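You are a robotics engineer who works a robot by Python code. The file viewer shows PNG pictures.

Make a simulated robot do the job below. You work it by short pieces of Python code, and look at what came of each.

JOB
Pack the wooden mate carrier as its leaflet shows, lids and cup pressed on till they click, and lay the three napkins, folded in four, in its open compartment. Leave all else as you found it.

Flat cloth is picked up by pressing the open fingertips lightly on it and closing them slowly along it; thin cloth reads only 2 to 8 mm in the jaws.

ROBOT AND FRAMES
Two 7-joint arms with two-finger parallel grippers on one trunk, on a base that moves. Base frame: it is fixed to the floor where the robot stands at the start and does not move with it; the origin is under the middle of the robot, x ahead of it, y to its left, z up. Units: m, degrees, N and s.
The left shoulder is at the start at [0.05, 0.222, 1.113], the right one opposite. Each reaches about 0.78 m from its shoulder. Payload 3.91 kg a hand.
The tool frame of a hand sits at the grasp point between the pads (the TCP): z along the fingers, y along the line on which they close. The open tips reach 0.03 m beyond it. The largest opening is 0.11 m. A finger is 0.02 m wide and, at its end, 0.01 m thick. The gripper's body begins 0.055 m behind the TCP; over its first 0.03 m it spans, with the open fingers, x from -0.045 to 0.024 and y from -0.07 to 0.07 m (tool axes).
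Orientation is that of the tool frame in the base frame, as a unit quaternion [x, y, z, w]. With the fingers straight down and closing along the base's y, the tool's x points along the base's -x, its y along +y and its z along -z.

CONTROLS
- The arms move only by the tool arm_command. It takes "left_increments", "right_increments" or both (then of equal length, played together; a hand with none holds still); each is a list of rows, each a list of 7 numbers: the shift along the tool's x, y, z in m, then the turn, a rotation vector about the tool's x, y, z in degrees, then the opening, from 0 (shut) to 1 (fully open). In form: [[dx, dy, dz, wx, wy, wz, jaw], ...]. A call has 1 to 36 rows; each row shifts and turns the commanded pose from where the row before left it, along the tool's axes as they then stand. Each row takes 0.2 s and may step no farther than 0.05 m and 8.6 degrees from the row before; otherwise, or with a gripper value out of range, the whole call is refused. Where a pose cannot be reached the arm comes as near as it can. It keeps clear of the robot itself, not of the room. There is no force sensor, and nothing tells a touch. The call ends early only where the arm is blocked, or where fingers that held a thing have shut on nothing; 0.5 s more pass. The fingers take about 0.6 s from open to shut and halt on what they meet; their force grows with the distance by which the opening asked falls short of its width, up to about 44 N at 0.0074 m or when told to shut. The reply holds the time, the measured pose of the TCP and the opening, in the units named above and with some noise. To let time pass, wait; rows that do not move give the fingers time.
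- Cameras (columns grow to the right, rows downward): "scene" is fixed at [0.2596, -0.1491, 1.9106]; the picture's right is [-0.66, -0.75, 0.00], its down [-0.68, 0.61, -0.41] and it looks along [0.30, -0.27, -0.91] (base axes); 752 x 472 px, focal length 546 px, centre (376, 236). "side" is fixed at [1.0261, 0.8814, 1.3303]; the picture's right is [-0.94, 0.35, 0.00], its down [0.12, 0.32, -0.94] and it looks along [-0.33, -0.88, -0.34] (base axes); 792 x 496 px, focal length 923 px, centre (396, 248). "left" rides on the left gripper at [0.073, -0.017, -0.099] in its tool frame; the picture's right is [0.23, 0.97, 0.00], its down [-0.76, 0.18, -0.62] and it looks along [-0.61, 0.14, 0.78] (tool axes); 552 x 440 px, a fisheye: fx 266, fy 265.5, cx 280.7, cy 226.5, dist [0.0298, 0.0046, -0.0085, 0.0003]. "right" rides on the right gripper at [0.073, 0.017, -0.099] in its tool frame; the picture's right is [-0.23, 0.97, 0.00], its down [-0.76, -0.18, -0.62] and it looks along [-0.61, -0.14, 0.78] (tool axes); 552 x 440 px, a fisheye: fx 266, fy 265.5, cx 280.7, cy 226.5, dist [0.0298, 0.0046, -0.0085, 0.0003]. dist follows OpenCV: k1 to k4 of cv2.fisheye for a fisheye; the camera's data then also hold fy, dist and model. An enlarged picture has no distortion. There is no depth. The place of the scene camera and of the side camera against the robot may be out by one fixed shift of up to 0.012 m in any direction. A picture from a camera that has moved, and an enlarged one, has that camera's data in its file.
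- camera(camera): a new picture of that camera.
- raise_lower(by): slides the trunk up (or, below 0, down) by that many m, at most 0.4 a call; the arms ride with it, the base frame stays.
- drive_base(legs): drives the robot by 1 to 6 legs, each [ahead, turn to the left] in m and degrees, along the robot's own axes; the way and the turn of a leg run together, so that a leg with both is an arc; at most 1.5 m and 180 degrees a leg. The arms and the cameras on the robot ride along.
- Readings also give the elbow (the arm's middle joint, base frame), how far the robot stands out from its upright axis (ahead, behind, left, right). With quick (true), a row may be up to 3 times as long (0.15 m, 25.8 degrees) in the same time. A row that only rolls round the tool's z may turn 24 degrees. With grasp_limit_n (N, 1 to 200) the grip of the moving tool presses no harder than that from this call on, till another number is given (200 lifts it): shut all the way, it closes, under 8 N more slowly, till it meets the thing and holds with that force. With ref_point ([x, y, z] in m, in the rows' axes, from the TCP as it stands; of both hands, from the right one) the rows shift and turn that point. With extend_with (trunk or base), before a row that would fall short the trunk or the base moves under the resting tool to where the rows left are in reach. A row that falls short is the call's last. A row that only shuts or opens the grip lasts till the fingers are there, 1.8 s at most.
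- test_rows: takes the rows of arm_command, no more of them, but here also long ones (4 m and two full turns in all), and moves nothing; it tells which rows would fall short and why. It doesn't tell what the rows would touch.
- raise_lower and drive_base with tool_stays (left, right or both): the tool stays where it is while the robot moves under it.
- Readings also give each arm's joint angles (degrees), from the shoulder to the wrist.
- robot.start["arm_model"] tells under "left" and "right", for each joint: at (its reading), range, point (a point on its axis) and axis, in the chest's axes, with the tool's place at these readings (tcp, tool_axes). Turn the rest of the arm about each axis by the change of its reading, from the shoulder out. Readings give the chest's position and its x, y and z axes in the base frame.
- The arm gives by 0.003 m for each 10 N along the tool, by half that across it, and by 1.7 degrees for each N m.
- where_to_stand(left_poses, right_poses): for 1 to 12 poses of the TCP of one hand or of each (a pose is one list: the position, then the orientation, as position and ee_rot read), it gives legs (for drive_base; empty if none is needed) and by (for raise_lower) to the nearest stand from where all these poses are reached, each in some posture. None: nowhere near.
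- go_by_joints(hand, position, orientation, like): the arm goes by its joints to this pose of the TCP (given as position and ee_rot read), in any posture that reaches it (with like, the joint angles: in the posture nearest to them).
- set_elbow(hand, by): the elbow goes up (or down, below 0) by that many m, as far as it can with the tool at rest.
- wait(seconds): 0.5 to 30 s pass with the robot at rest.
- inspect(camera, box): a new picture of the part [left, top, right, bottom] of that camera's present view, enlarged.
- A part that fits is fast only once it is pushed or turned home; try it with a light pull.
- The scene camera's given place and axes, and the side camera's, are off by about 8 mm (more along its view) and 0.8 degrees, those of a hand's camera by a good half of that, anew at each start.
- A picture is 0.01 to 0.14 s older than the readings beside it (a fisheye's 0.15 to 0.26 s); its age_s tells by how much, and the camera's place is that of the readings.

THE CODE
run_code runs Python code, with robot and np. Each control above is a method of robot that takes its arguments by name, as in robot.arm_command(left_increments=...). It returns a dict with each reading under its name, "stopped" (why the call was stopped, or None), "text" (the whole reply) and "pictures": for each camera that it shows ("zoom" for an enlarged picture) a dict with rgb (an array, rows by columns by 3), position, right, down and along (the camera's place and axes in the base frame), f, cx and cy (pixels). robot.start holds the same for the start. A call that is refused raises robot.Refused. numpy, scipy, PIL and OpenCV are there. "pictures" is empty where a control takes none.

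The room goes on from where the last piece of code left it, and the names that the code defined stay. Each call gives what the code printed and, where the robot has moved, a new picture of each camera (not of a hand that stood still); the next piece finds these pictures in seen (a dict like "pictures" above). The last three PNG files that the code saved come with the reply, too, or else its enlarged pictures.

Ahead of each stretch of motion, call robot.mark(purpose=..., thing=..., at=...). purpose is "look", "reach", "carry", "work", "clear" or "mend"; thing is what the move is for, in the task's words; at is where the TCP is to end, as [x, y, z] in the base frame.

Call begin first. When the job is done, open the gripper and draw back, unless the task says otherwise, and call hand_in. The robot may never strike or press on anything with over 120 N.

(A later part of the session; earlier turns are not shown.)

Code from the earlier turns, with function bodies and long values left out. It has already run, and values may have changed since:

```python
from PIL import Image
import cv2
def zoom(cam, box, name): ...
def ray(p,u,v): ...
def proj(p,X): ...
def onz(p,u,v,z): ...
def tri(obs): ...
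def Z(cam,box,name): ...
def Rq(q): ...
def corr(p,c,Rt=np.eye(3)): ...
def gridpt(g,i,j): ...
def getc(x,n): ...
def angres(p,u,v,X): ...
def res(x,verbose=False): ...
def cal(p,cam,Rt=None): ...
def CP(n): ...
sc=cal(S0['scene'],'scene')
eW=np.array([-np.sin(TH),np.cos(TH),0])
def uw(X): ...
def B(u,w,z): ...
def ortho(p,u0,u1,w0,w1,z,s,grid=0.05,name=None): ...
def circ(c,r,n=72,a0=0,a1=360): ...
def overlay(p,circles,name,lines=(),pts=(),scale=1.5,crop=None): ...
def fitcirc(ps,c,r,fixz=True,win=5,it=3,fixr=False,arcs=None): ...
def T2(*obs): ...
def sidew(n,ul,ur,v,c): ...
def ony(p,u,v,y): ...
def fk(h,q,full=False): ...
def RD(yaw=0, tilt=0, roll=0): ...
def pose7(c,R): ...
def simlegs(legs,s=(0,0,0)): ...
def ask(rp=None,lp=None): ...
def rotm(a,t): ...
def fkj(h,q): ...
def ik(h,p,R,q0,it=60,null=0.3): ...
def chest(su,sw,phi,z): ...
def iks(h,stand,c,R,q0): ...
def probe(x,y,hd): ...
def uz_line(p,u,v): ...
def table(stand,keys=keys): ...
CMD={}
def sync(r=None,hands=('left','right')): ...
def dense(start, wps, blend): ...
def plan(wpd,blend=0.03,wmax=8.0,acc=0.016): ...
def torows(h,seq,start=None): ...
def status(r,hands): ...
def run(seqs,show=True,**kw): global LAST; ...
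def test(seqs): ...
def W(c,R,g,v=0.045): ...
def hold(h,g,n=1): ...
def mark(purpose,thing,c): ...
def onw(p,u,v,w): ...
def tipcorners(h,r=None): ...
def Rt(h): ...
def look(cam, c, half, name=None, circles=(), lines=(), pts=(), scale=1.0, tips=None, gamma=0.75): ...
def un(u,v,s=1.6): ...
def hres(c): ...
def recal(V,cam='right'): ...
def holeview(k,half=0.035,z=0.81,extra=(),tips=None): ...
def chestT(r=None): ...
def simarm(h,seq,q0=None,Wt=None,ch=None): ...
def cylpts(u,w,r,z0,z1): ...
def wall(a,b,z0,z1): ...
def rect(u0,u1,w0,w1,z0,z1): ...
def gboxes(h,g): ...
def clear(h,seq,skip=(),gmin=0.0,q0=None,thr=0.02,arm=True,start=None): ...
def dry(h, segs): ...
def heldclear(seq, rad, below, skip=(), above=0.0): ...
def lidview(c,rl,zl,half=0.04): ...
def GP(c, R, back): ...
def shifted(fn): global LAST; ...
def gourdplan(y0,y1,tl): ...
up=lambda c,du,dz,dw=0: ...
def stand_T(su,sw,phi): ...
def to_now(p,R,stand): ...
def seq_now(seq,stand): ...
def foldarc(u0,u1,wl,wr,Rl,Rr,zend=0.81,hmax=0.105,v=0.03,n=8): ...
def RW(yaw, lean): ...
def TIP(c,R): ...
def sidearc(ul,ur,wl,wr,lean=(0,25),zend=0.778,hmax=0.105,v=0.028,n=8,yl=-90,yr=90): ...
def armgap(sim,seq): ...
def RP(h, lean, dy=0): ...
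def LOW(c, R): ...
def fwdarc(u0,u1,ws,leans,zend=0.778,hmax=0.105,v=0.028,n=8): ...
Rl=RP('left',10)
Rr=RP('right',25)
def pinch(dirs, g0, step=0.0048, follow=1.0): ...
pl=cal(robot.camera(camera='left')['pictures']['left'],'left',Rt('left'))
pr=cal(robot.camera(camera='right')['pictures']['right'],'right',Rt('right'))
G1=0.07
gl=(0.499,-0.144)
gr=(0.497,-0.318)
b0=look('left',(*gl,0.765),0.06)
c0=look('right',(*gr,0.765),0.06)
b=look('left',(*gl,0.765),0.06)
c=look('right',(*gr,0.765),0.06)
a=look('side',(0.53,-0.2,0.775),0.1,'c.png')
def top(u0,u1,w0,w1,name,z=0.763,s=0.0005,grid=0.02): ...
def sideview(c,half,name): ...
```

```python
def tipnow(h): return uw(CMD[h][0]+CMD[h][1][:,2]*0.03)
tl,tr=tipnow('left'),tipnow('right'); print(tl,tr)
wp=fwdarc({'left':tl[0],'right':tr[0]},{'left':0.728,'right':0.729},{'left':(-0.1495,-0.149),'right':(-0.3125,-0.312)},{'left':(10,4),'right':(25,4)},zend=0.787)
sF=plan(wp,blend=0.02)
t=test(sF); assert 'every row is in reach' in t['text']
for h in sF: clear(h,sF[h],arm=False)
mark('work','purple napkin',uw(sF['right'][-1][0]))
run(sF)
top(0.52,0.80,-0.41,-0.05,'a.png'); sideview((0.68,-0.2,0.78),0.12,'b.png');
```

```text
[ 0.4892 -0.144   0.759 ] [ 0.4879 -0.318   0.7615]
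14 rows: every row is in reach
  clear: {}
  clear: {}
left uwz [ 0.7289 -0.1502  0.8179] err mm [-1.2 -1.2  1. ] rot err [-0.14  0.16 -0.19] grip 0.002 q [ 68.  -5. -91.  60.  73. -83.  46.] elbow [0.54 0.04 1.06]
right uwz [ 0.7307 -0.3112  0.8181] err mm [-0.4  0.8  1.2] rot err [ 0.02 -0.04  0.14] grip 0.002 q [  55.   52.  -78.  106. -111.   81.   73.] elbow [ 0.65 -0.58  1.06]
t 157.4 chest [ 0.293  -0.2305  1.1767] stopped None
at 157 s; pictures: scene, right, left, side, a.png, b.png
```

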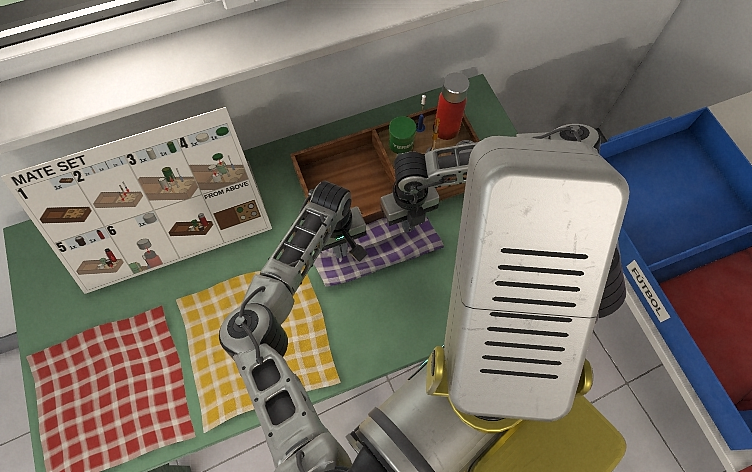

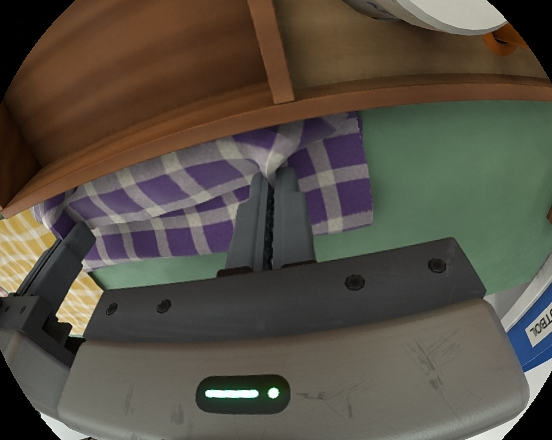

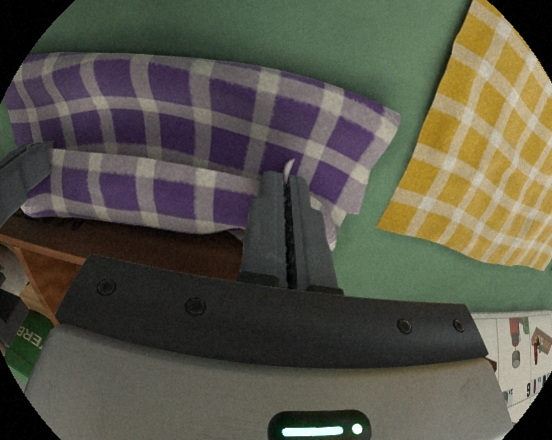

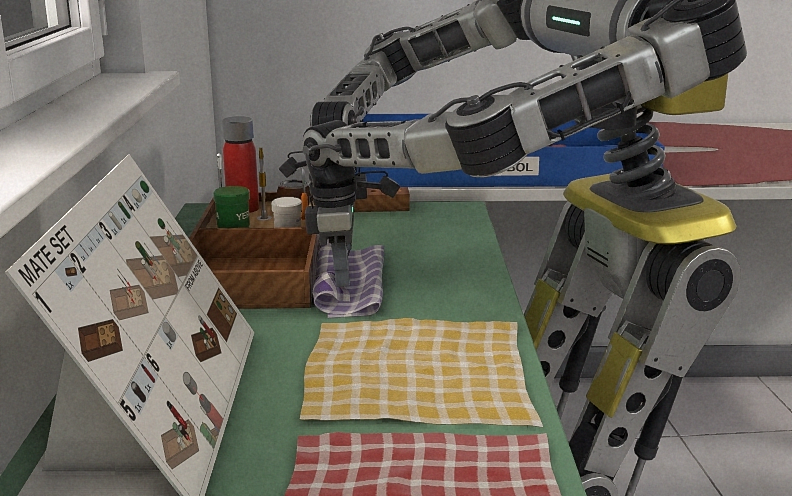

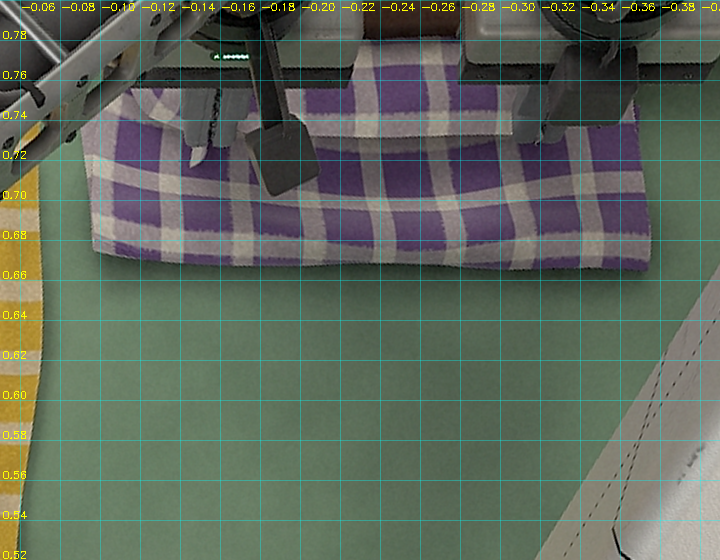

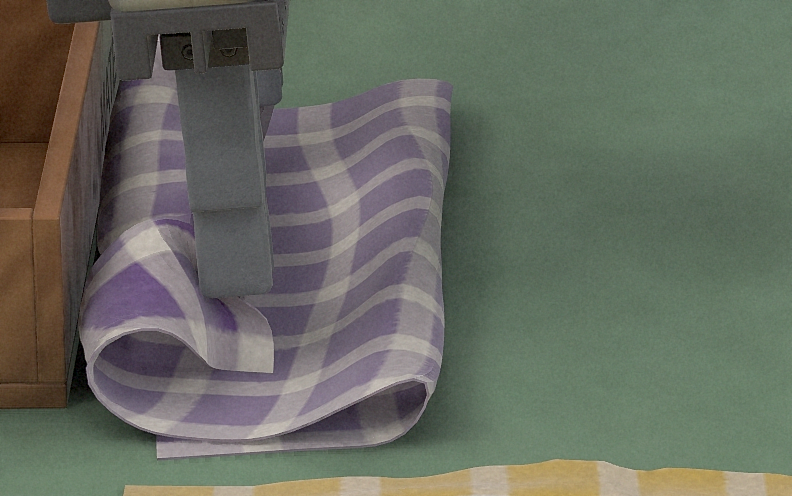

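```python
def sim2d(x0,path,Leg=0.025,mu=0.6,wall_=None,floor=0.761,damp=6.0,nclamp=3,snaps=(),walls=()):
    # path: list of (t,u,z,angle of the held edge's tangent, held)
    x=x0.copy(); v=np.zeros_like(x); N=len(x); ds=0.28/(N-1); dt=4e-4; k=1.5e6; Bk=9.81*Leg**3/ds/ds
    T=np.array(path,float); out=[]; sn=list(snaps); th=0.003
    I,J=np.meshgrid(np.arange(N),np.arange(N-1),indexing='ij'); far=(np.abs(I-J-0.5)>2.6); prs=None
    for step,t in enumerate(np.arange(0,T[-1,0],dt)):
        e=x[1:]-x[:-1]; l=np.hypot(e[:,0],e[:,1]); tg=e/l[:,None]; f=np.zeros_like(x); f[:,1]-=9.81
        fs=(k*(l-ds)+150*((v[1:]-v[:-1])*tg).sum(1))[:,None]*tg; f[:-1]+=fs; f[1:]-=fs
        a=np.arctan2(tg[:-1,0]*tg[1:,1]-tg[:-1,1]*tg[1:,0],(tg[:-1]*tg[1:]).sum(1)); M=Bk*a; nr=np.stack([-tg[:,1],tg[:,0]],1)/l[:,None]
        g1=nr[1:]*M[:,None]; g0=nr[:-1]*M[:,None]; f[2:]-=g1; f[1:-1]+=g1+g0; f[:-2]-=g0
        pen=np.maximum(floor-x[:,1],0); fn=np.maximum(3e5*pen-200*v[:,1]*(pen>0),0); f[:,1]+=fn
        f[:,0]-=np.clip(v[:,0]/dt*0.8+f[:,0],-mu*fn,mu*fn)
        for (wu,sg,wt) in walls:
            d=(x[:,0]-wu)*sg; m=(d>0)&(d<0.008)&(x[:,1]<wt); top_=m&(wt-x[:,1]<d); f[:,0]-=sg*3e5*d*(m&~top_); f[:,1]+=3e5*(wt-x[:,1])*top_
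        if step%10==0:
            mid=(x[1:]+x[:-1])/2; prs=np.nonzero(far&(np.linalg.norm(x[:,None]-mid[None],axis=2)<0.012))
        if len(prs[0]):
            i,j=prs; s=np.clip(((x[i]-x[j])*tg[j]).sum(1)/l[j],0,1); d=x[i]-x[j]-e[j]*s[:,None]; dn=np.hypot(d[:,0],d[:,1])+1e-9; n=d/dn[:,None]; fn=np.maximum(1e5*(th-dn),0)
            rv=v[i]-v[j]*(1-s[:,None])-v[j+1]*s[:,None]; tt=np.stack([-n[:,1],n[:,0]],1); F=n*fn[:,None]-tt*np.clip((rv*tt).sum(1)*400,-mu*fn,mu*fn)[:,None]
            np.add.at(f,i,F); np.add.at(f,j,-F*(1-s[:,None])); np.add.at(f,j+1,-F*s[:,None])
        v+=dt*(f-damp*v)
        if np.interp(t,T[:,0],T[:,4])>0.5:
            u,z,an=[np.interp(t,T[:,0],T[:,c]) for c in (1,2,3)]; d=np.array([np.cos(np.radians(an)),np.sin(np.radians(an))])
            tgt=np.array([u,z])+(np.arange(nclamp)*ds-0.012)[:,None]*d; v[:nclamp]=(tgt-x[:nclamp])/dt*0.2
        x+=dt*v
        if sn and t>=sn[0]: out.append(x.copy()); sn.pop(0)
    return x,out
def draw2d(curves,name,u0=0.44,u1=0.82,z0=0.75,z1=1.08,s=2200):
    im=np.full((int((z1-z0)*s),int((u1-u0)*s),3),255,np.uint8)
    for u in np.arange(np.ceil(u0*50)/50,u1,0.02): c=int((u1-u)*s); cv2.line(im,(c,0),(c,im.shape[0]),(225,225,225),1); cv2.putText(im,'%.2f'%u,(c-14,im.shape[0]-4),0,0.35,(0,0,0),1)
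    for z in np.arange(0.76,z1,0.02): r=int((z1-z)*s); cv2.line(im,(0,r),(im.shape[1],r),(225,225,225),1); cv2.putText(im,'%.2f'%z,(0,r),0,0.35,(0,0,0),1)
    for i,c in enumerate(curves):
        col=tuple(int(q) for q in cv2.applyColorMap(np.uint8([[int(255*i/max(1,len(curves)-1))]]),cv2.COLORMAP_TURBO)[0,0])
        cv2.polylines(im,[np.stack([(u1-c[:,0])*s,(z1-c[:,1])*s],1).astype(np.int32)],False,col,2)
    if name: Image.fromarray(im).save(name)
    return im
pv=look('side',(0.68,-0.2,0.78),0.12)
edge=np.array([onw(pv,u,v,w)[[0,2]] for u,v,w in ((273,372,-0.125),(215,366,-0.125),(190,345,-0.12),(140,328,-0.113),(100,345,-0.108),(88,375,-0.105),(110,410,-0.10),(170,432,-0.097),(250,438,-0.096),(330,412,-0.096),(400,382,-0.097),(432,385,-0.097),(425,418,-0.097),(390,440,-0.097),(270,448,-0.093),(157,457,-0.09))])
print(edge.round(3),np.linalg.norm(np.diff(edge,axis=0),axis=1).sum())
x0=np.stack([np.linspace(0.477,0.757,29)-0.008,np.full(29,0.761)],1)
p0=[(0,0.481,0.761,0,1)]+[(0.2*(i+1),*uw(p+R[:,2]*0.03)[[0,2]]+[0,0.002],13*(i+1)/14,1) for i,(p,R,j) in enumerate(sF['left'])]; p0.append((3.6,*p0[-1][1:]))
import time; t0=time.time()
res2={L:sim2d(x0,p0,L,walls=[(0.775,1,0.82)])[0] for L in (0.016,0.022,0.03)}; print(time.time()-t0)
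draw2d([edge]+list(res2.values()),'a.png',0.58,0.82,0.75,0.86,4000);
```

```text
[[0.716 0.771]
 [0.732 0.773]
 [0.739 0.782]
 [0.753 0.79 ]
 [0.764 0.787]
 [0.767 0.779]
 [0.761 0.771]
 [0.744 0.765]
 [0.721 0.763]
 [0.699 0.771]
 [0.679 0.78 ]
 [0.67  0.779]
 [0.672 0.769]
 [0.682 0.762]
 [0.716 0.761]
 [0.748 0.76 ]] 0.2590434746871731
2.4283289909362793
at 157 s; pictures: a.png
```

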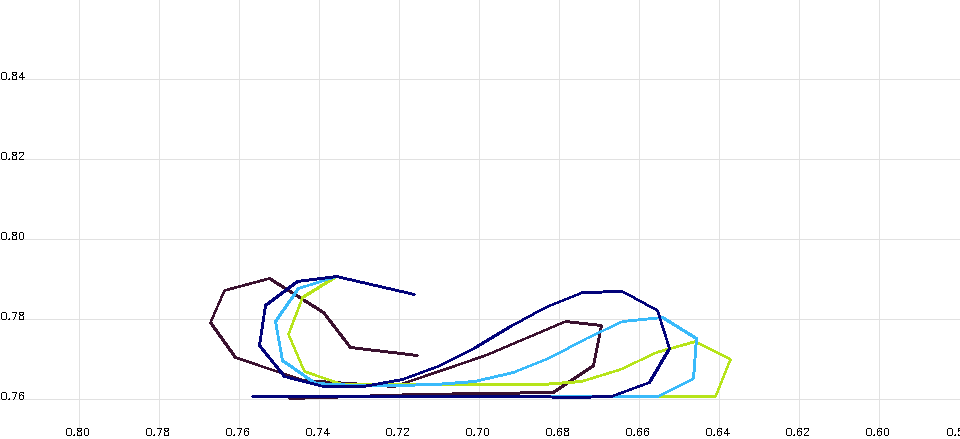

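```python
xc,_=sim2d(x0,p0,0.022,nclamp=4,walls=[(0.775,1,0.82)]); xc[:,0]+=0.0
print(xc[:,0].min(),xc[:,0].max(),xc[-1])
def withlean(pts,l0=18): return [(t,u,z,-(ln-l0),hd) for t,u,z,ln,hd in pts]
ims=[]
for uf in (0.64,0.67):
    p1=withlean([(0,0.729,0.789,4,1),(0.8,0.66,0.90,15,1),(1.4,0.59,0.93,20,1),(2.0,0.60,0.86,30,1),(2.8,uf,0.805,35,1),(3.2,uf,0.805,35,1),(3.25,uf,0.805,35,0),(4.4,uf,0.805,35,0)])
    xf,o=sim2d(xc,p1,0.022,nclamp=4,snaps=[1.4,2.0,3.15,3.4,3.6],damp=4); print(uf,'edges',xf[0],xf[-1],'crease',xf[:,0].min()); ims.append(draw2d(o+[xf],None,0.5,0.8,0.75,0.95,1800))
Image.fromarray(np.hstack(ims)).save('a.png')
p2=withlean([(0,0.729,0.789,4,1),(0.7,0.68,0.92,10,1),(1.4,0.59,1.02,18,1),(2.0,0.56,1.025,18,1),(2.5,0.61,0.995,18,1),(3.1,0.685,0.93,18,1),(3.6,0.695,0.87,20,1),(4.1,0.66,0.82,22,1),(4.8,0.61,0.78,25,1),(5.2,0.61,0.78,25,1),(5.25,0.61,0.78,25,0),(6,0.61,0.78,25,0)])
xf,o=sim2d(xc,p2,0.022,nclamp=4,snaps=[0.7,1.4,2.0,2.5,3.1,3.6,4.1,5.15],damp=4); print('edges',xf[0],xf[-1],'crease',xf[:,0].max()); draw2d(o+[xf],'b.png',0.5,0.8,0.75,1.05);
```

```text
0.6575724664046732 0.7618927417877209 [0.7555 0.761 ]
0.64 edges [0.7173 0.7639] [0.7533 0.761 ] crease 0.6025528661739578
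0.67 edges [0.7567 0.7638] [0.7533 0.7609] crease 0.6220930160071757
edges [0.5953 0.7639] [0.5858 0.761 ] crease 0.7236195198116356
at 157 s; pictures: a.png, b.png
```

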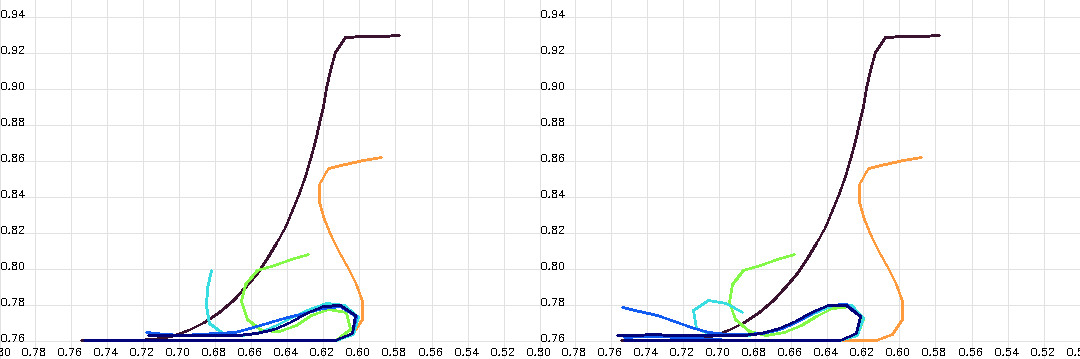

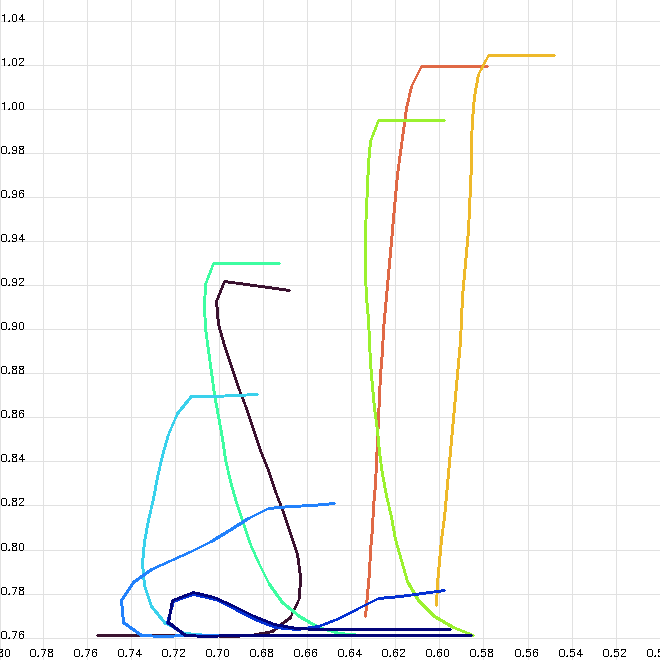

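```python
def both(pts,wl,wr,v=0.03):
    return {'left':[W(TIP((u,wl,z),RP('left',a)),RP('left',a),0,v) for u,z,a,b in pts],'right':[W(TIP((u,wr,z),RP('right',b)),RP('right',b),0,v) for u,z,a,b in pts]}
s=plan(both([(0.715,0.84,6,8),(0.655,0.905,12,15),(0.585,0.92,18,22),(0.577,0.865,22,28),(0.62,0.805,25,32)],-0.1505,-0.311),blend=0.03)
t=test(s); assert 'every row is in reach' in t['text']
for h in s: clear(h,s[h],arm=False)
mark('mend','purple napkin',uw(s['right'][-1][0]))
run(s)
top(0.52,0.80,-0.41,-0.05,'a.png'); pv=sideview((0.66,-0.2,0.78),0.12,'b.png');
```

```text
13 rows: every row is in reach
  clear: {}
  clear: {}
left uwz [ 0.6317 -0.151   0.8324] err mm [-0.9 -0.5  0.2] rot err [ 0.01  0.08 -0.08] grip 0.002 q [ 67.  -1. -92.  70.  89. -96.  53.] elbow [0.53 0.07 1.06]
right uwz [ 0.6353 -0.311   0.8301] err mm [-0.6  0.  -0.3] rot err [ 0.13  0.07 -0.07] grip 0.002 q [ 50.  51. -76. 105. -88.  90.  70.] elbow [ 0.64 -0.58  1.05]
t 160.5 chest [ 0.2931 -0.2305  1.1767] stopped None
at 160 s; pictures: scene, right, left, side, a.png, b.png
```

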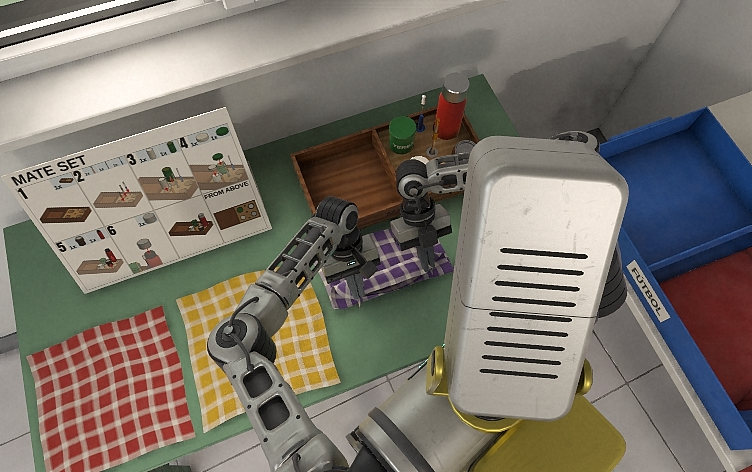

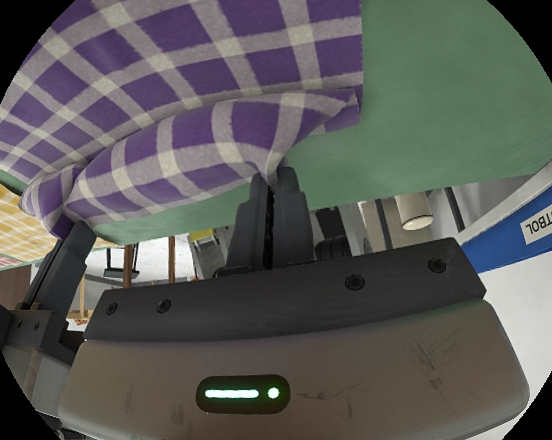

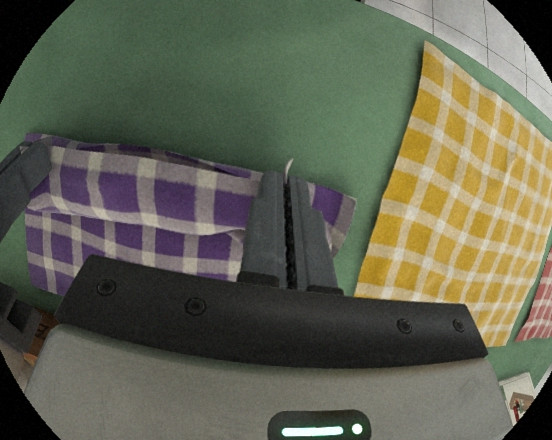

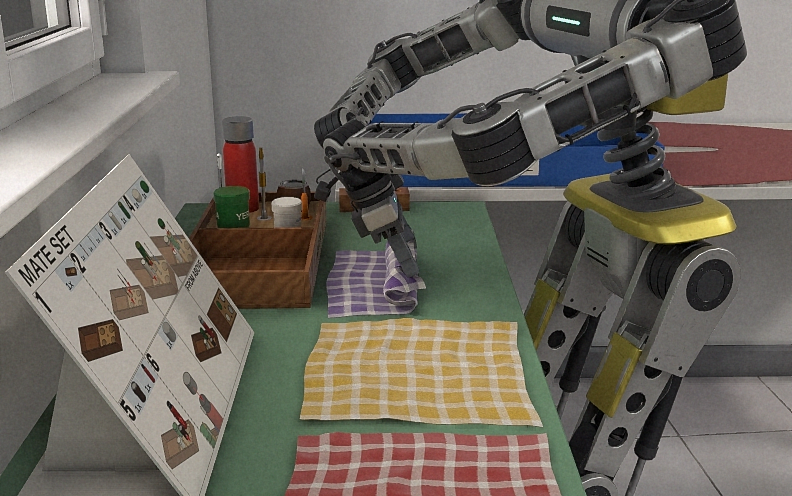

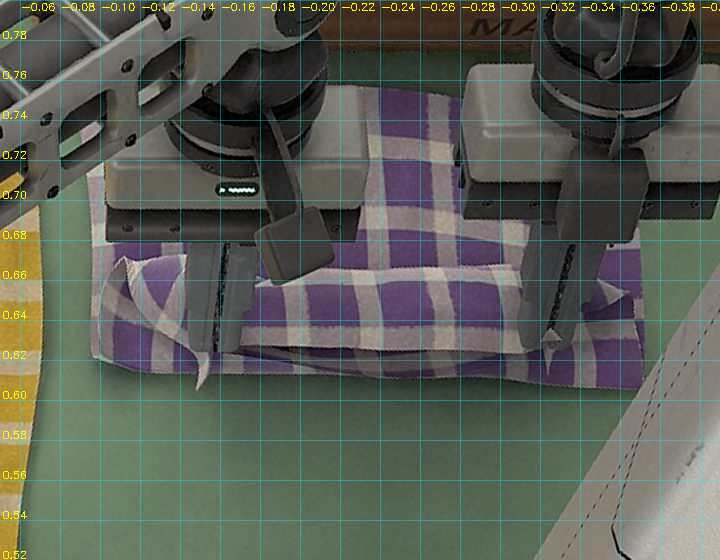

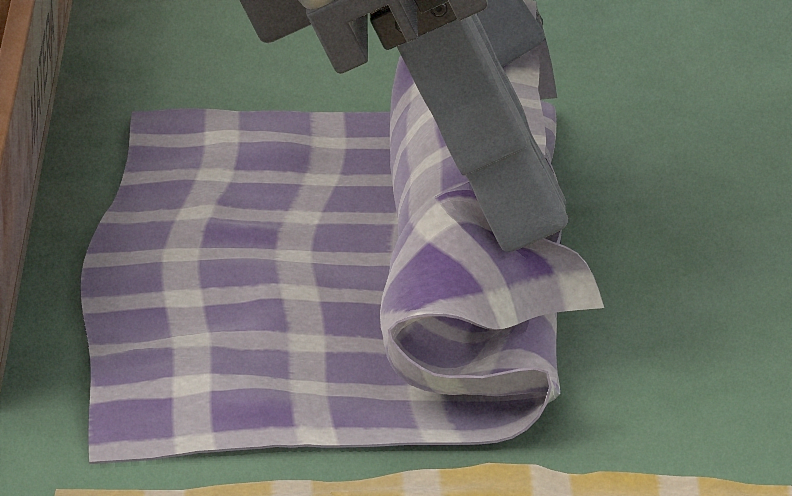

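```python
edge=np.array([onw(pv,u,v,w)[[0,2]] for u,v,w in ((604,308,-0.14),(520,324,-0.125),(470,326,-0.118),(425,315,-0.11),(392,340,-0.105),(425,372,-0.10),(470,377,-0.098),(540,370,-0.096),(552,395,-0.096),(515,438,-0.096),(300,448,-0.093),(90,461,-0.09))])
print(edge.round(3))
xa=np.stack([np.linspace(0.469,0.749,29),np.full(29,0.761)],1); ims=[]
for nc in (4,5):
    pa=withlean([(0,0.481,0.762,18,1),(0.6,0.50,0.83,18,1),(1.2,0.56,0.895,20,1),(1.7,0.58,0.865,25,1),(2.3,0.62,0.805,29,1),(2.8,0.62,0.805,29,1)])
    xb,_=sim2d(xa,pa,0.022,nclamp=nc); cur=[edge,xb]
    for du,dz in ((0,0),(0.015,-0.005),(0.03,-0.005)):
        pb=withlean([(0,0.62,0.805,29,1),(0.5,0.62+du,0.805+dz,29,1),(0.8,0.62+du,0.805+dz,29,1),(0.85,0.62+du,0.805+dz,29,0),(2,0.62+du,0.805+dz,29,0)])
        for dm in (4,15):
            xf,o=sim2d(xb,pb,0.022,nclamp=nc,damp=dm); print(nc,du,dm,'top edge',xf[0],'bottom',xf[-1],'crease %.3f'%xf[:,0].min())
        cur.append(xf)
    ims.append(draw2d(cur,None,0.56,0.78,0.75,0.85,2500))
Image.fromarray(np.hstack(ims)).save('a.png')
```

```text
[[0.6   0.785]
 [0.625 0.786]
 [0.639 0.789]
 [0.652 0.795]
 [0.661 0.79 ]
 [0.652 0.782]
 [0.64  0.781]
 [0.62  0.784]
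 [0.617 0.776]
 [0.627 0.763]
 [0.688 0.762]
 [0.747 0.76 ]]
4 0 4 top edge [0.6946 0.7639] bottom [0.7428 0.761 ] crease 0.585
4 0 15 top edge [0.6932 0.7639] bottom [0.743 0.761] crease 0.585
4 0.015 4 top edge [0.7171 0.7639] bottom [0.7428 0.761 ] crease 0.596
4 0.015 15 top edge [0.7138 0.7639] bottom [0.743 0.761] crease 0.595
4 0.03 4 top edge [0.7322 0.7639] bottom [0.7429 0.761 ] crease 0.605
4 0.03 15 top edge [0.7293 0.7639] bottom [0.7431 0.761 ] crease 0.604
5 0 4 top edge [0.7156 0.7639] bottom [0.7421 0.761 ] crease 0.595
5 0 15 top edge [0.713  0.7639] bottom [0.7424 0.761 ] crease 0.595
5 0.015 4 top edge [0.7353 0.7639] bottom [0.7423 0.761 ] crease 0.605
5 0.015 15 top edge [0.733  0.7639] bottom [0.7425 0.761 ] crease 0.605
5 0.03 4 top edge [0.7508 0.7633] bottom [0.7424 0.7609] crease 0.614
5 0.03 15 top edge [0.7468 0.7637] bottom [0.7424 0.7609] crease 0.612
at 160 s; pictures: a.png
```

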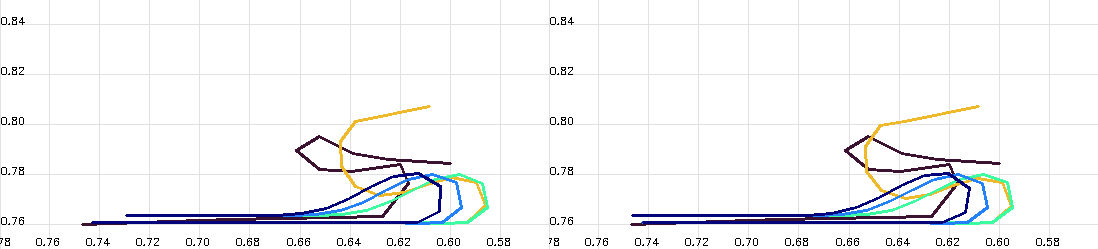

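```python
Rl2=RP('left',25); Rr2=RP('right',32)
mark('work','purple napkin',TIP((0.64,-0.311,0.80),Rr2))
run(plan({'left':[W(TIP((0.633,-0.1505,0.801),Rl2),Rl2,0,0.01)],'right':[W(TIP((0.64,-0.311,0.801),Rr2),Rr2,0,0.01)]}),show=False)
mark('clear','purple napkin',TIP((0.64,-0.34,0.89),Rr2))
run({h:hold(h,0.06) for h in ('left','right')},show=False)
Rl3=RP('left',10); Rr3=RP('right',20)
run(plan({'left':[W(TIP((0.63,-0.145,0.85),Rl2),Rl2,0.06,0.035),W(TIP((0.63,-0.09,0.89),Rl3),Rl3,0.07,0.035)],'right':[W(TIP((0.638,-0.316,0.85),Rr2),Rr2,0.06,0.035),W(TIP((0.63,-0.35,0.89),Rr3),Rr3,0.07,0.035)]},blend=0.02))
top(0.52,0.80,-0.41,-0.05,'a.png'); pv=sideview((0.68,-0.2,0.78),0.12,'b.png');
```

```text
left uwz [ 0.6343 -0.0908  0.9203] err mm [-0.9 -0.8  0.8] rot err [ 0.    0.13 -0.03] grip 0.0692 q [ 76.  16. -87.  97.  86. -95.  61.] elbow [0.51 0.15 1.11]
right uwz [ 0.64   -0.3498  0.9183] err mm [-0.3  0.2  0.1] rot err [ 0.    0.23 -0.15] grip 0.0686 q [ 57.  65. -70. 124. -87.  94.  78.] elbow [ 0.62 -0.63  1.1 ]
t 164.4 chest [ 0.2932 -0.2306  1.1774] stopped None
at 164 s; pictures: scene, right, left, side, a.png, b.png
```

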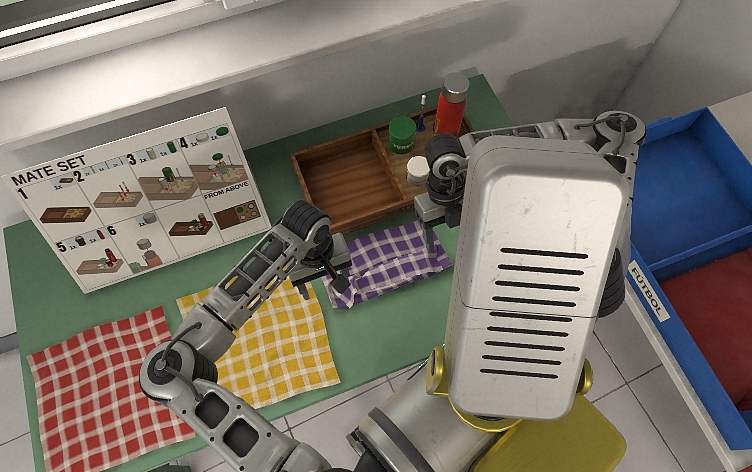

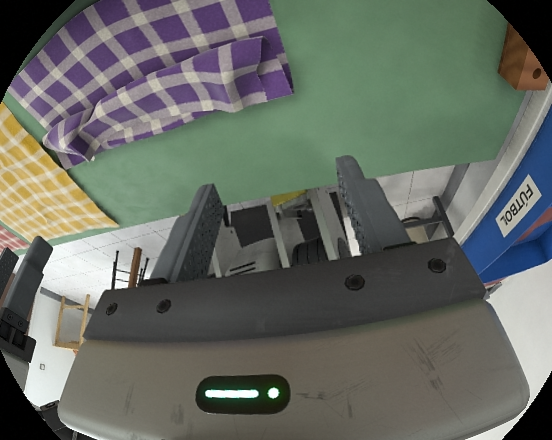

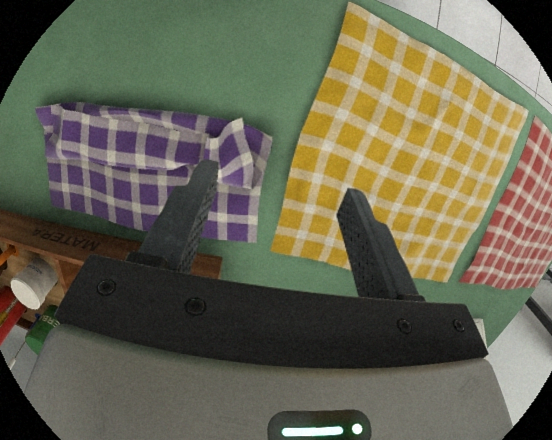

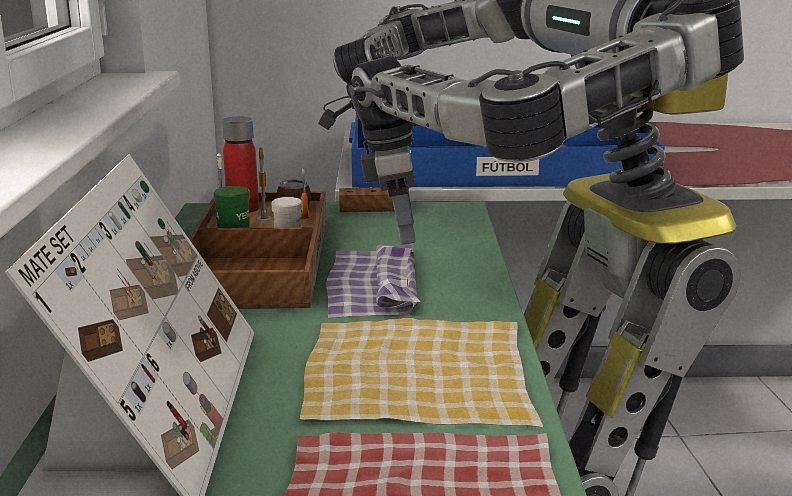

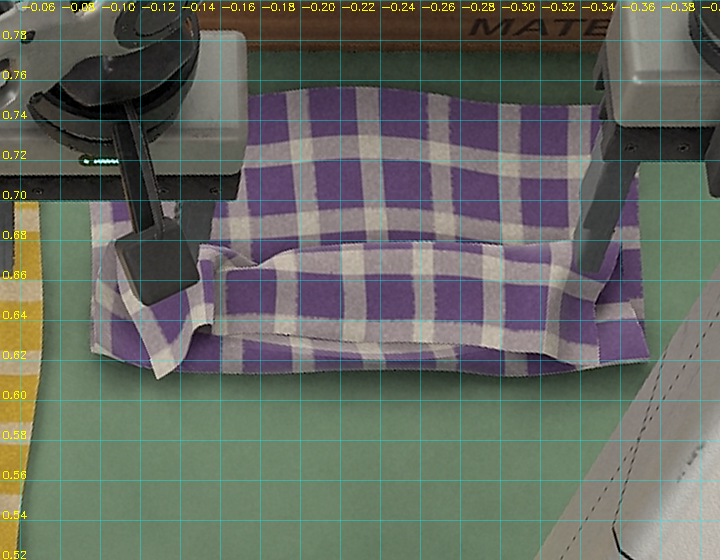

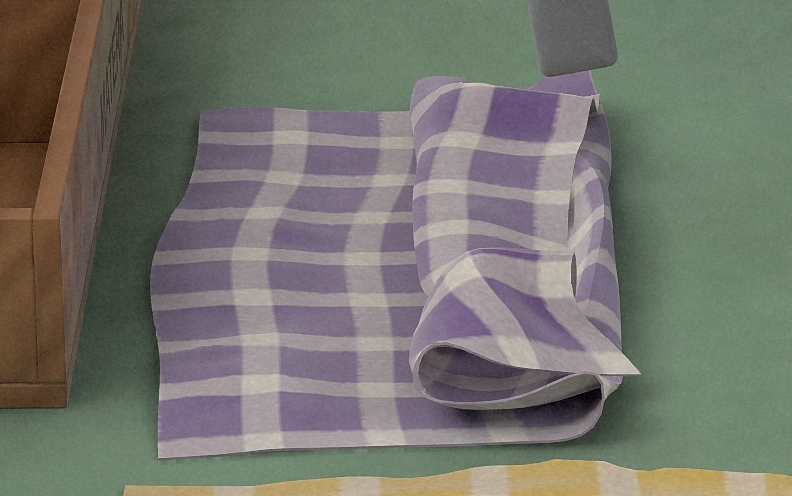

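```python
A1=look('scene',(0.65,-0.23,0.78),0.17,'a.png'); A2=look('right',(0.65,-0.27,0.78),0.13,'b.png',scale=1.6); A3=look('left',(0.65,-0.19,0.78),0.13,'c.png',scale=1.6)
```

```text
at 164 s; pictures: a.png, b.png, c.png
```

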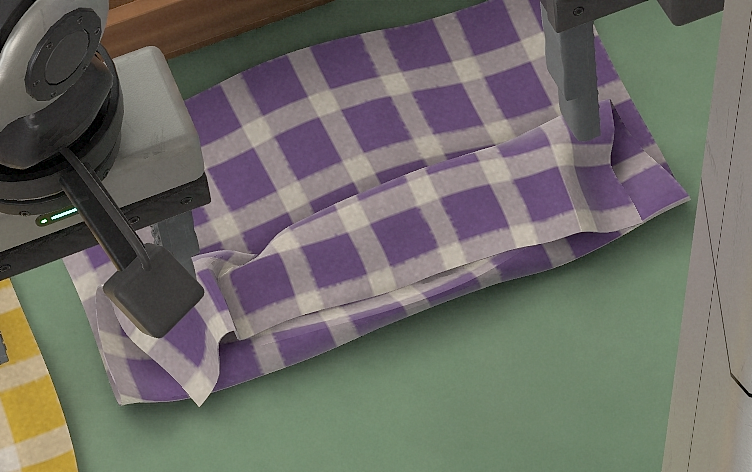

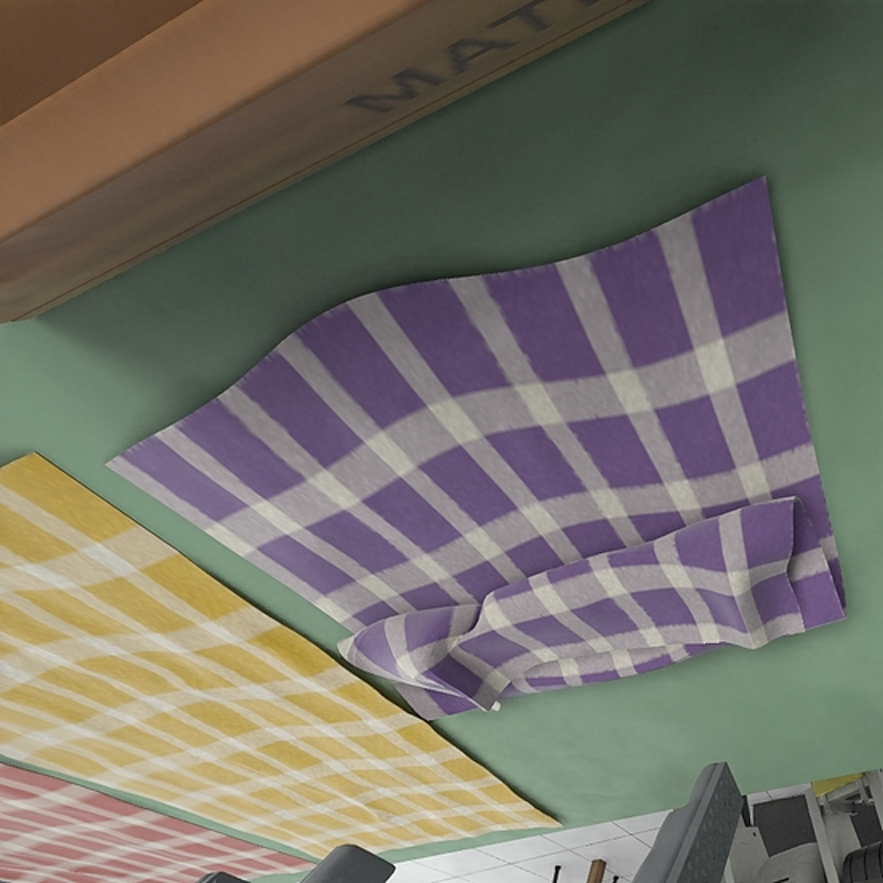

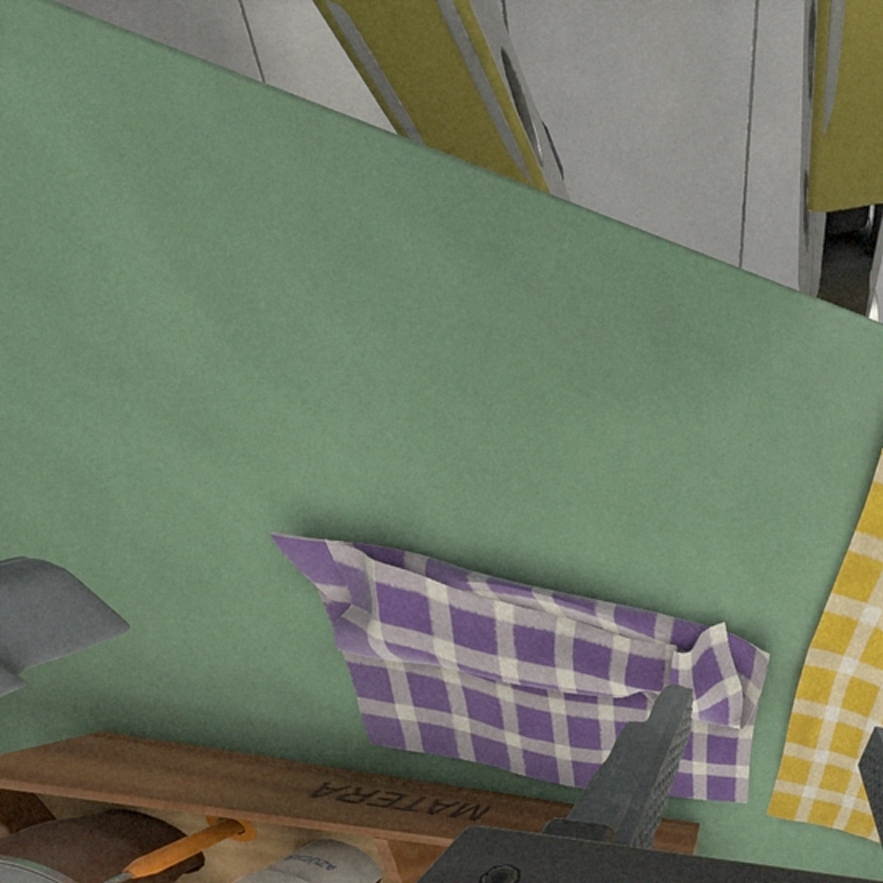

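```python
def T3(*obs):
    X,r=tri(obs); return uw(X).round(4),np.round(r,4)
print('L corner',T3((A1,199,406),(A3,*un(724,622)),(pv,640,374)))
print('R corner',T3((A1,641,222),(A2,*un(804,631))))
print('R ridge end',T3((A1,582,232),(A2,*un(760,648)),(A3,*un(369,556))))
for i,(a,c) in enumerate((((528,245),(438,581)),((453,267),(507,603)),((386,292),(565,618)),((313,311),(623,636)))):
    print('edge',i,T3((A1,*a),(A3,*un(*c))))
for i,(a,c) in enumerate((((502,171),(445,649)),((428,192),(508,668)),((352,215),(565,683)),((286,241),(612,690)))):
    print('2nd stripe',i,T3((A1,*a),(A3,*un(*c))))
print('crease R',T3((A1,690,200),(A3,*un(272,533)),(A2,*un(844,620))))
print('crease L',T3((A1,121,404),(A3,*un(769,654))))
print('far L',T3((A2,*un(106,464)),(A3,*un(747,802)),(pv,159,458)),'far R',T3((A2,*un(765,177)),(pv,201,110)))
```

```text
L corner (array([ 0.6091, -0.1279,  0.7681]), array([0.0003, 0.0004, 0.0002]))
R corner (array([ 0.6143, -0.3459,  0.7739]), array([0.0002, 0.0002]))
R ridge end (array([ 0.6159, -0.3184,  0.7824]), array([0.0019, 0.001 , 0.0014]))
edge 0 (array([ 0.6222, -0.2934,  0.7732]), array([0.001, 0.001]))
edge 1 (array([ 0.6263, -0.2582,  0.7703]), array([0.0006, 0.0006]))
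edge 2 (array([ 0.6278, -0.2259,  0.7674]), array([0.0002, 0.0002]))
edge 3 (array([ 0.6323, -0.192 ,  0.7635]), array([0.0007, 0.0007]))
2nd stripe 0 (array([ 0.6608, -0.297 ,  0.7731]), array([0., 0.]))
2nd stripe 1 (array([ 0.6652, -0.2617,  0.7711]), array([0.0007, 0.0007]))
2nd stripe 2 (array([ 0.6662, -0.2243,  0.7758]), array([0.0008, 0.0008]))
2nd stripe 3 (array([ 0.6611, -0.1902,  0.7878]), array([0.0004, 0.0004]))
crease R (array([ 0.6153, -0.3703,  0.7758]), array([0.0005, 0.0005, 0.0009]))
crease L (array([ 0.6212, -0.0958,  0.774 ]), array([0.0003, 0.0003]))
far L (array([ 0.747 , -0.0892,  0.7602]), array([0.0006, 0.0006, 0.0003])) far R (array([ 0.7475, -0.3701,  0.7622]), array([0., 0.]))
at 164 s; pictures: none, as the robot has not moved
```

```python
def pinch2(dirs,g0,shift=0.004,step=0.0036):
    gs=list(np.linspace(g0,0.0125,int((g0-0.0125)/step)+1)[1:])+[0,0]
    out={}
    for h,d in dirs.items():
        p,R,_=CMD[h]; out[h]=[(p+np.array(d)*shift*(i+1)/len(gs),R,g/0.11) for i,g in enumerate(gs)]
    return out
Rl=RP('left',-10); Rr=RP('right',-10); gl=(0.731,-0.136); gr=(0.731,-0.323)
app={'left':[W(LOW((0.725,-0.134,0.83),Rl),Rl,G1,0.035),W(LOW((*gl,0.772),Rl),Rl,G1,0.025),W(LOW((*gl,0.7573),Rl),Rl,G1,0.006)],
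     'right':[W(LOW((0.725,-0.324,0.83),Rr),Rr,G1,0.035),W(LOW((*gr,0.772),Rr),Rr,G1,0.025),W(LOW((*gr,0.7573),Rr),Rr,G1,0.006)]}
sA=plan(app,blend=[0.03,0.004])
for h in sA: clear(h,sA[h],arm=False)
# the lay-down, mirrored in the model (the held edge leaves toward -u)
zl=[(0.74,0.761,-10),(0.715,0.88,-10),(0.735,1.035,-15),(0.755,1.03,-15),(0.71,0.995,-15),(0.635,0.93,-12),(0.625,0.87,-10),(0.66,0.82,-10),(0.705,0.785,-10)]
ts=[0,0.9,1.9,2.4,2.9,3.5,4.0,4.5,5.2]
xm=np.stack([np.linspace(-0.752,-0.472,29),np.full(29,0.761)],1)
for nc in (4,5):
    xf,o=sim2d(xm,[(t,-u,z,(ln+10),1) for t,(u,z,ln) in zip(ts,zl)]+[(5.6,-zl[-1][0],zl[-1][1],0,1)],0.022,nclamp=nc,snaps=ts[1:],damp=4)
    print('top',xf[0],'bottom',xf[-1],'crease',xf[:,0].max())
draw2d([c*[-1,1] for c in o+[xf]],'a.png',0.54,0.8,0.75,1.05)
sv={h:CMD[h] for h in CMD}
for h in sA: CMD[h]=[sA[h][-1][0],sA[h][-1][1],0]
sZ=plan(both([(u,z,l,l) for u,z,l in zl[1:]],-0.1425,-0.3165),blend=0.03)
for h in sZ: clear(h,sZ[h],arm=False)
CMD.update(sv)
t=test({h:sA[h]+sZ[h] for h in sA})
```

```text
clear: {}
  clear: {}
top [-0.717  0.785] bottom [-0.7371  0.761 ] crease -0.594311516138726
top [-0.717  0.785] bottom [-0.7078  0.761 ] crease -0.5809555645342223
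  clear: {}
  clear: {}
34 rows: right hand would fall short: row 27 (row 27: joint 4 at its end (1 is at the shoulder); short by 0.02 m and 0.0 degrees; another posture of the arm reaches the last pose; with extend_with the robot looks for a place from which the rows are in reach)
at 164 s; pictures: scene, side, a.png
```

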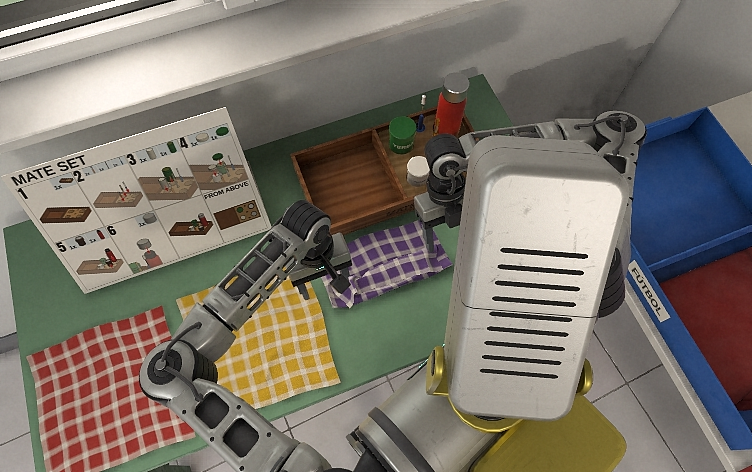

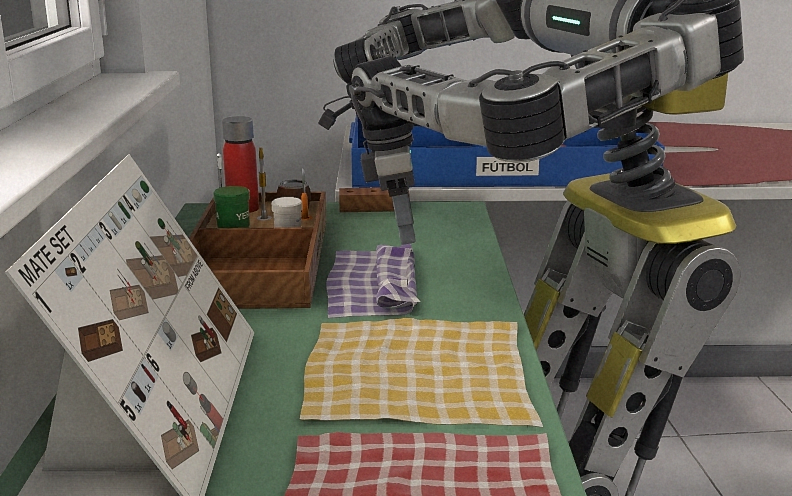

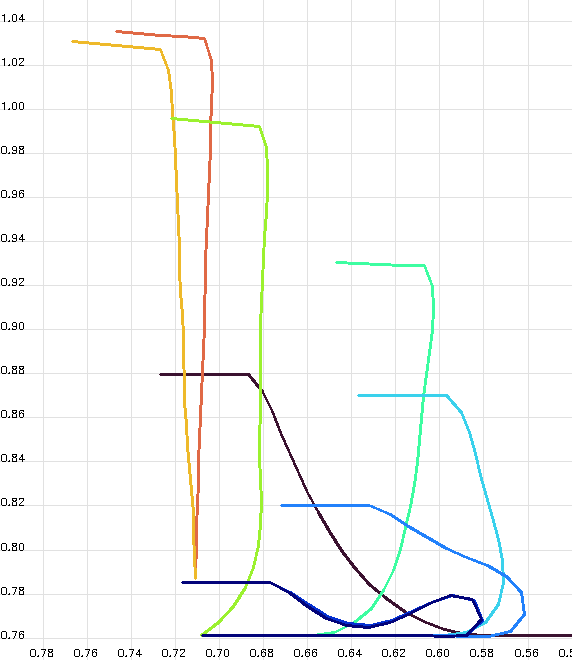

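```python
mark('mend','purple napkin',LOW((*gr,0.7573),Rr))
run(sA)
r=run(pinch2({'left':-eW,'right':eW},G1,shift=0.005))
assert r['left_grip_width']>0.001 and r['right_grip_width']>0.001
s=plan(both([(0.725,0.88,-8,-8),(0.765,1.03,-10,-10)],-0.1425,-0.3165,v=0.035),blend=0.04)
t=test(s); assert 'every row is in reach' in t['text']
mark('mend','purple napkin',uw(s['right'][-1][0]))
run(s)
pv=sideview((0.72,-0.2,0.9),0.26,'a.png'); b=look('scene',(0.72,-0.23,0.88),0.22,'b.png')
```

```text
left uwz [ 0.7348 -0.1368  0.7925] err mm [-0.8 -0.8  3.9] rot err [-0.   -0.13 -0.03] grip 0.0692 q [ 66.   2. -97.  72.  61. -70.  57.] elbow [0.52 0.08 1.06]
right uwz [ 0.7352 -0.3227  0.7923] err mm [-0.5  0.3  3.7] rot err [-0.13 -0.03 -0.04] grip 0.0686 q [  49.   54.  -81.  111. -131.   75.   81.] elbow [ 0.63 -0.59  1.06]
t 166.9 chest [ 0.2918 -0.2305  1.1774] stopped None
left uwz [ 0.7352 -0.142   0.7925] err mm [-0.5 -1.   3.9] rot err [ 0.07  0.12 -0.02] grip 0.0026 q [ 66.   1. -96.  71.  60. -71.  56.] elbow [0.52 0.07 1.05]
right uwz [ 0.7352 -0.3173  0.7924] err mm [-0.5  0.7  3.8] rot err [-0.26 -0.17  0.29] grip 0.002 q [  49.   54.  -81.  111. -131.   75.   81.] elbow [ 0.63 -0.59  1.05]
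t 178.3 chest [ 0.2919 -0.2305  1.177 ] stopped None
10 rows: every row is in reach
left uwz [ 0.7593 -0.1434  1.0605] err mm [-0.5 -0.9  1. ] rot err [-0.07  0.21  0.08] grip 0.002 q [ 92.   0. -78.  75.  81. -96.  54.] elbow [0.55 0.08 1.19]
right uwz [ 0.7594 -0.3167  1.06  ] err mm [-0.4 -0.2  0.5] rot err [-0.13 -0.03 -0.04] grip 0.002 q [ 83.  56. -67. 118. -96. 105.  78.] elbow [ 0.67 -0.59  1.16]
t 181.1 chest [ 0.2933 -0.2305  1.1759] stopped None
at 181 s; pictures: scene, right, left, side, a.png, b.png
```

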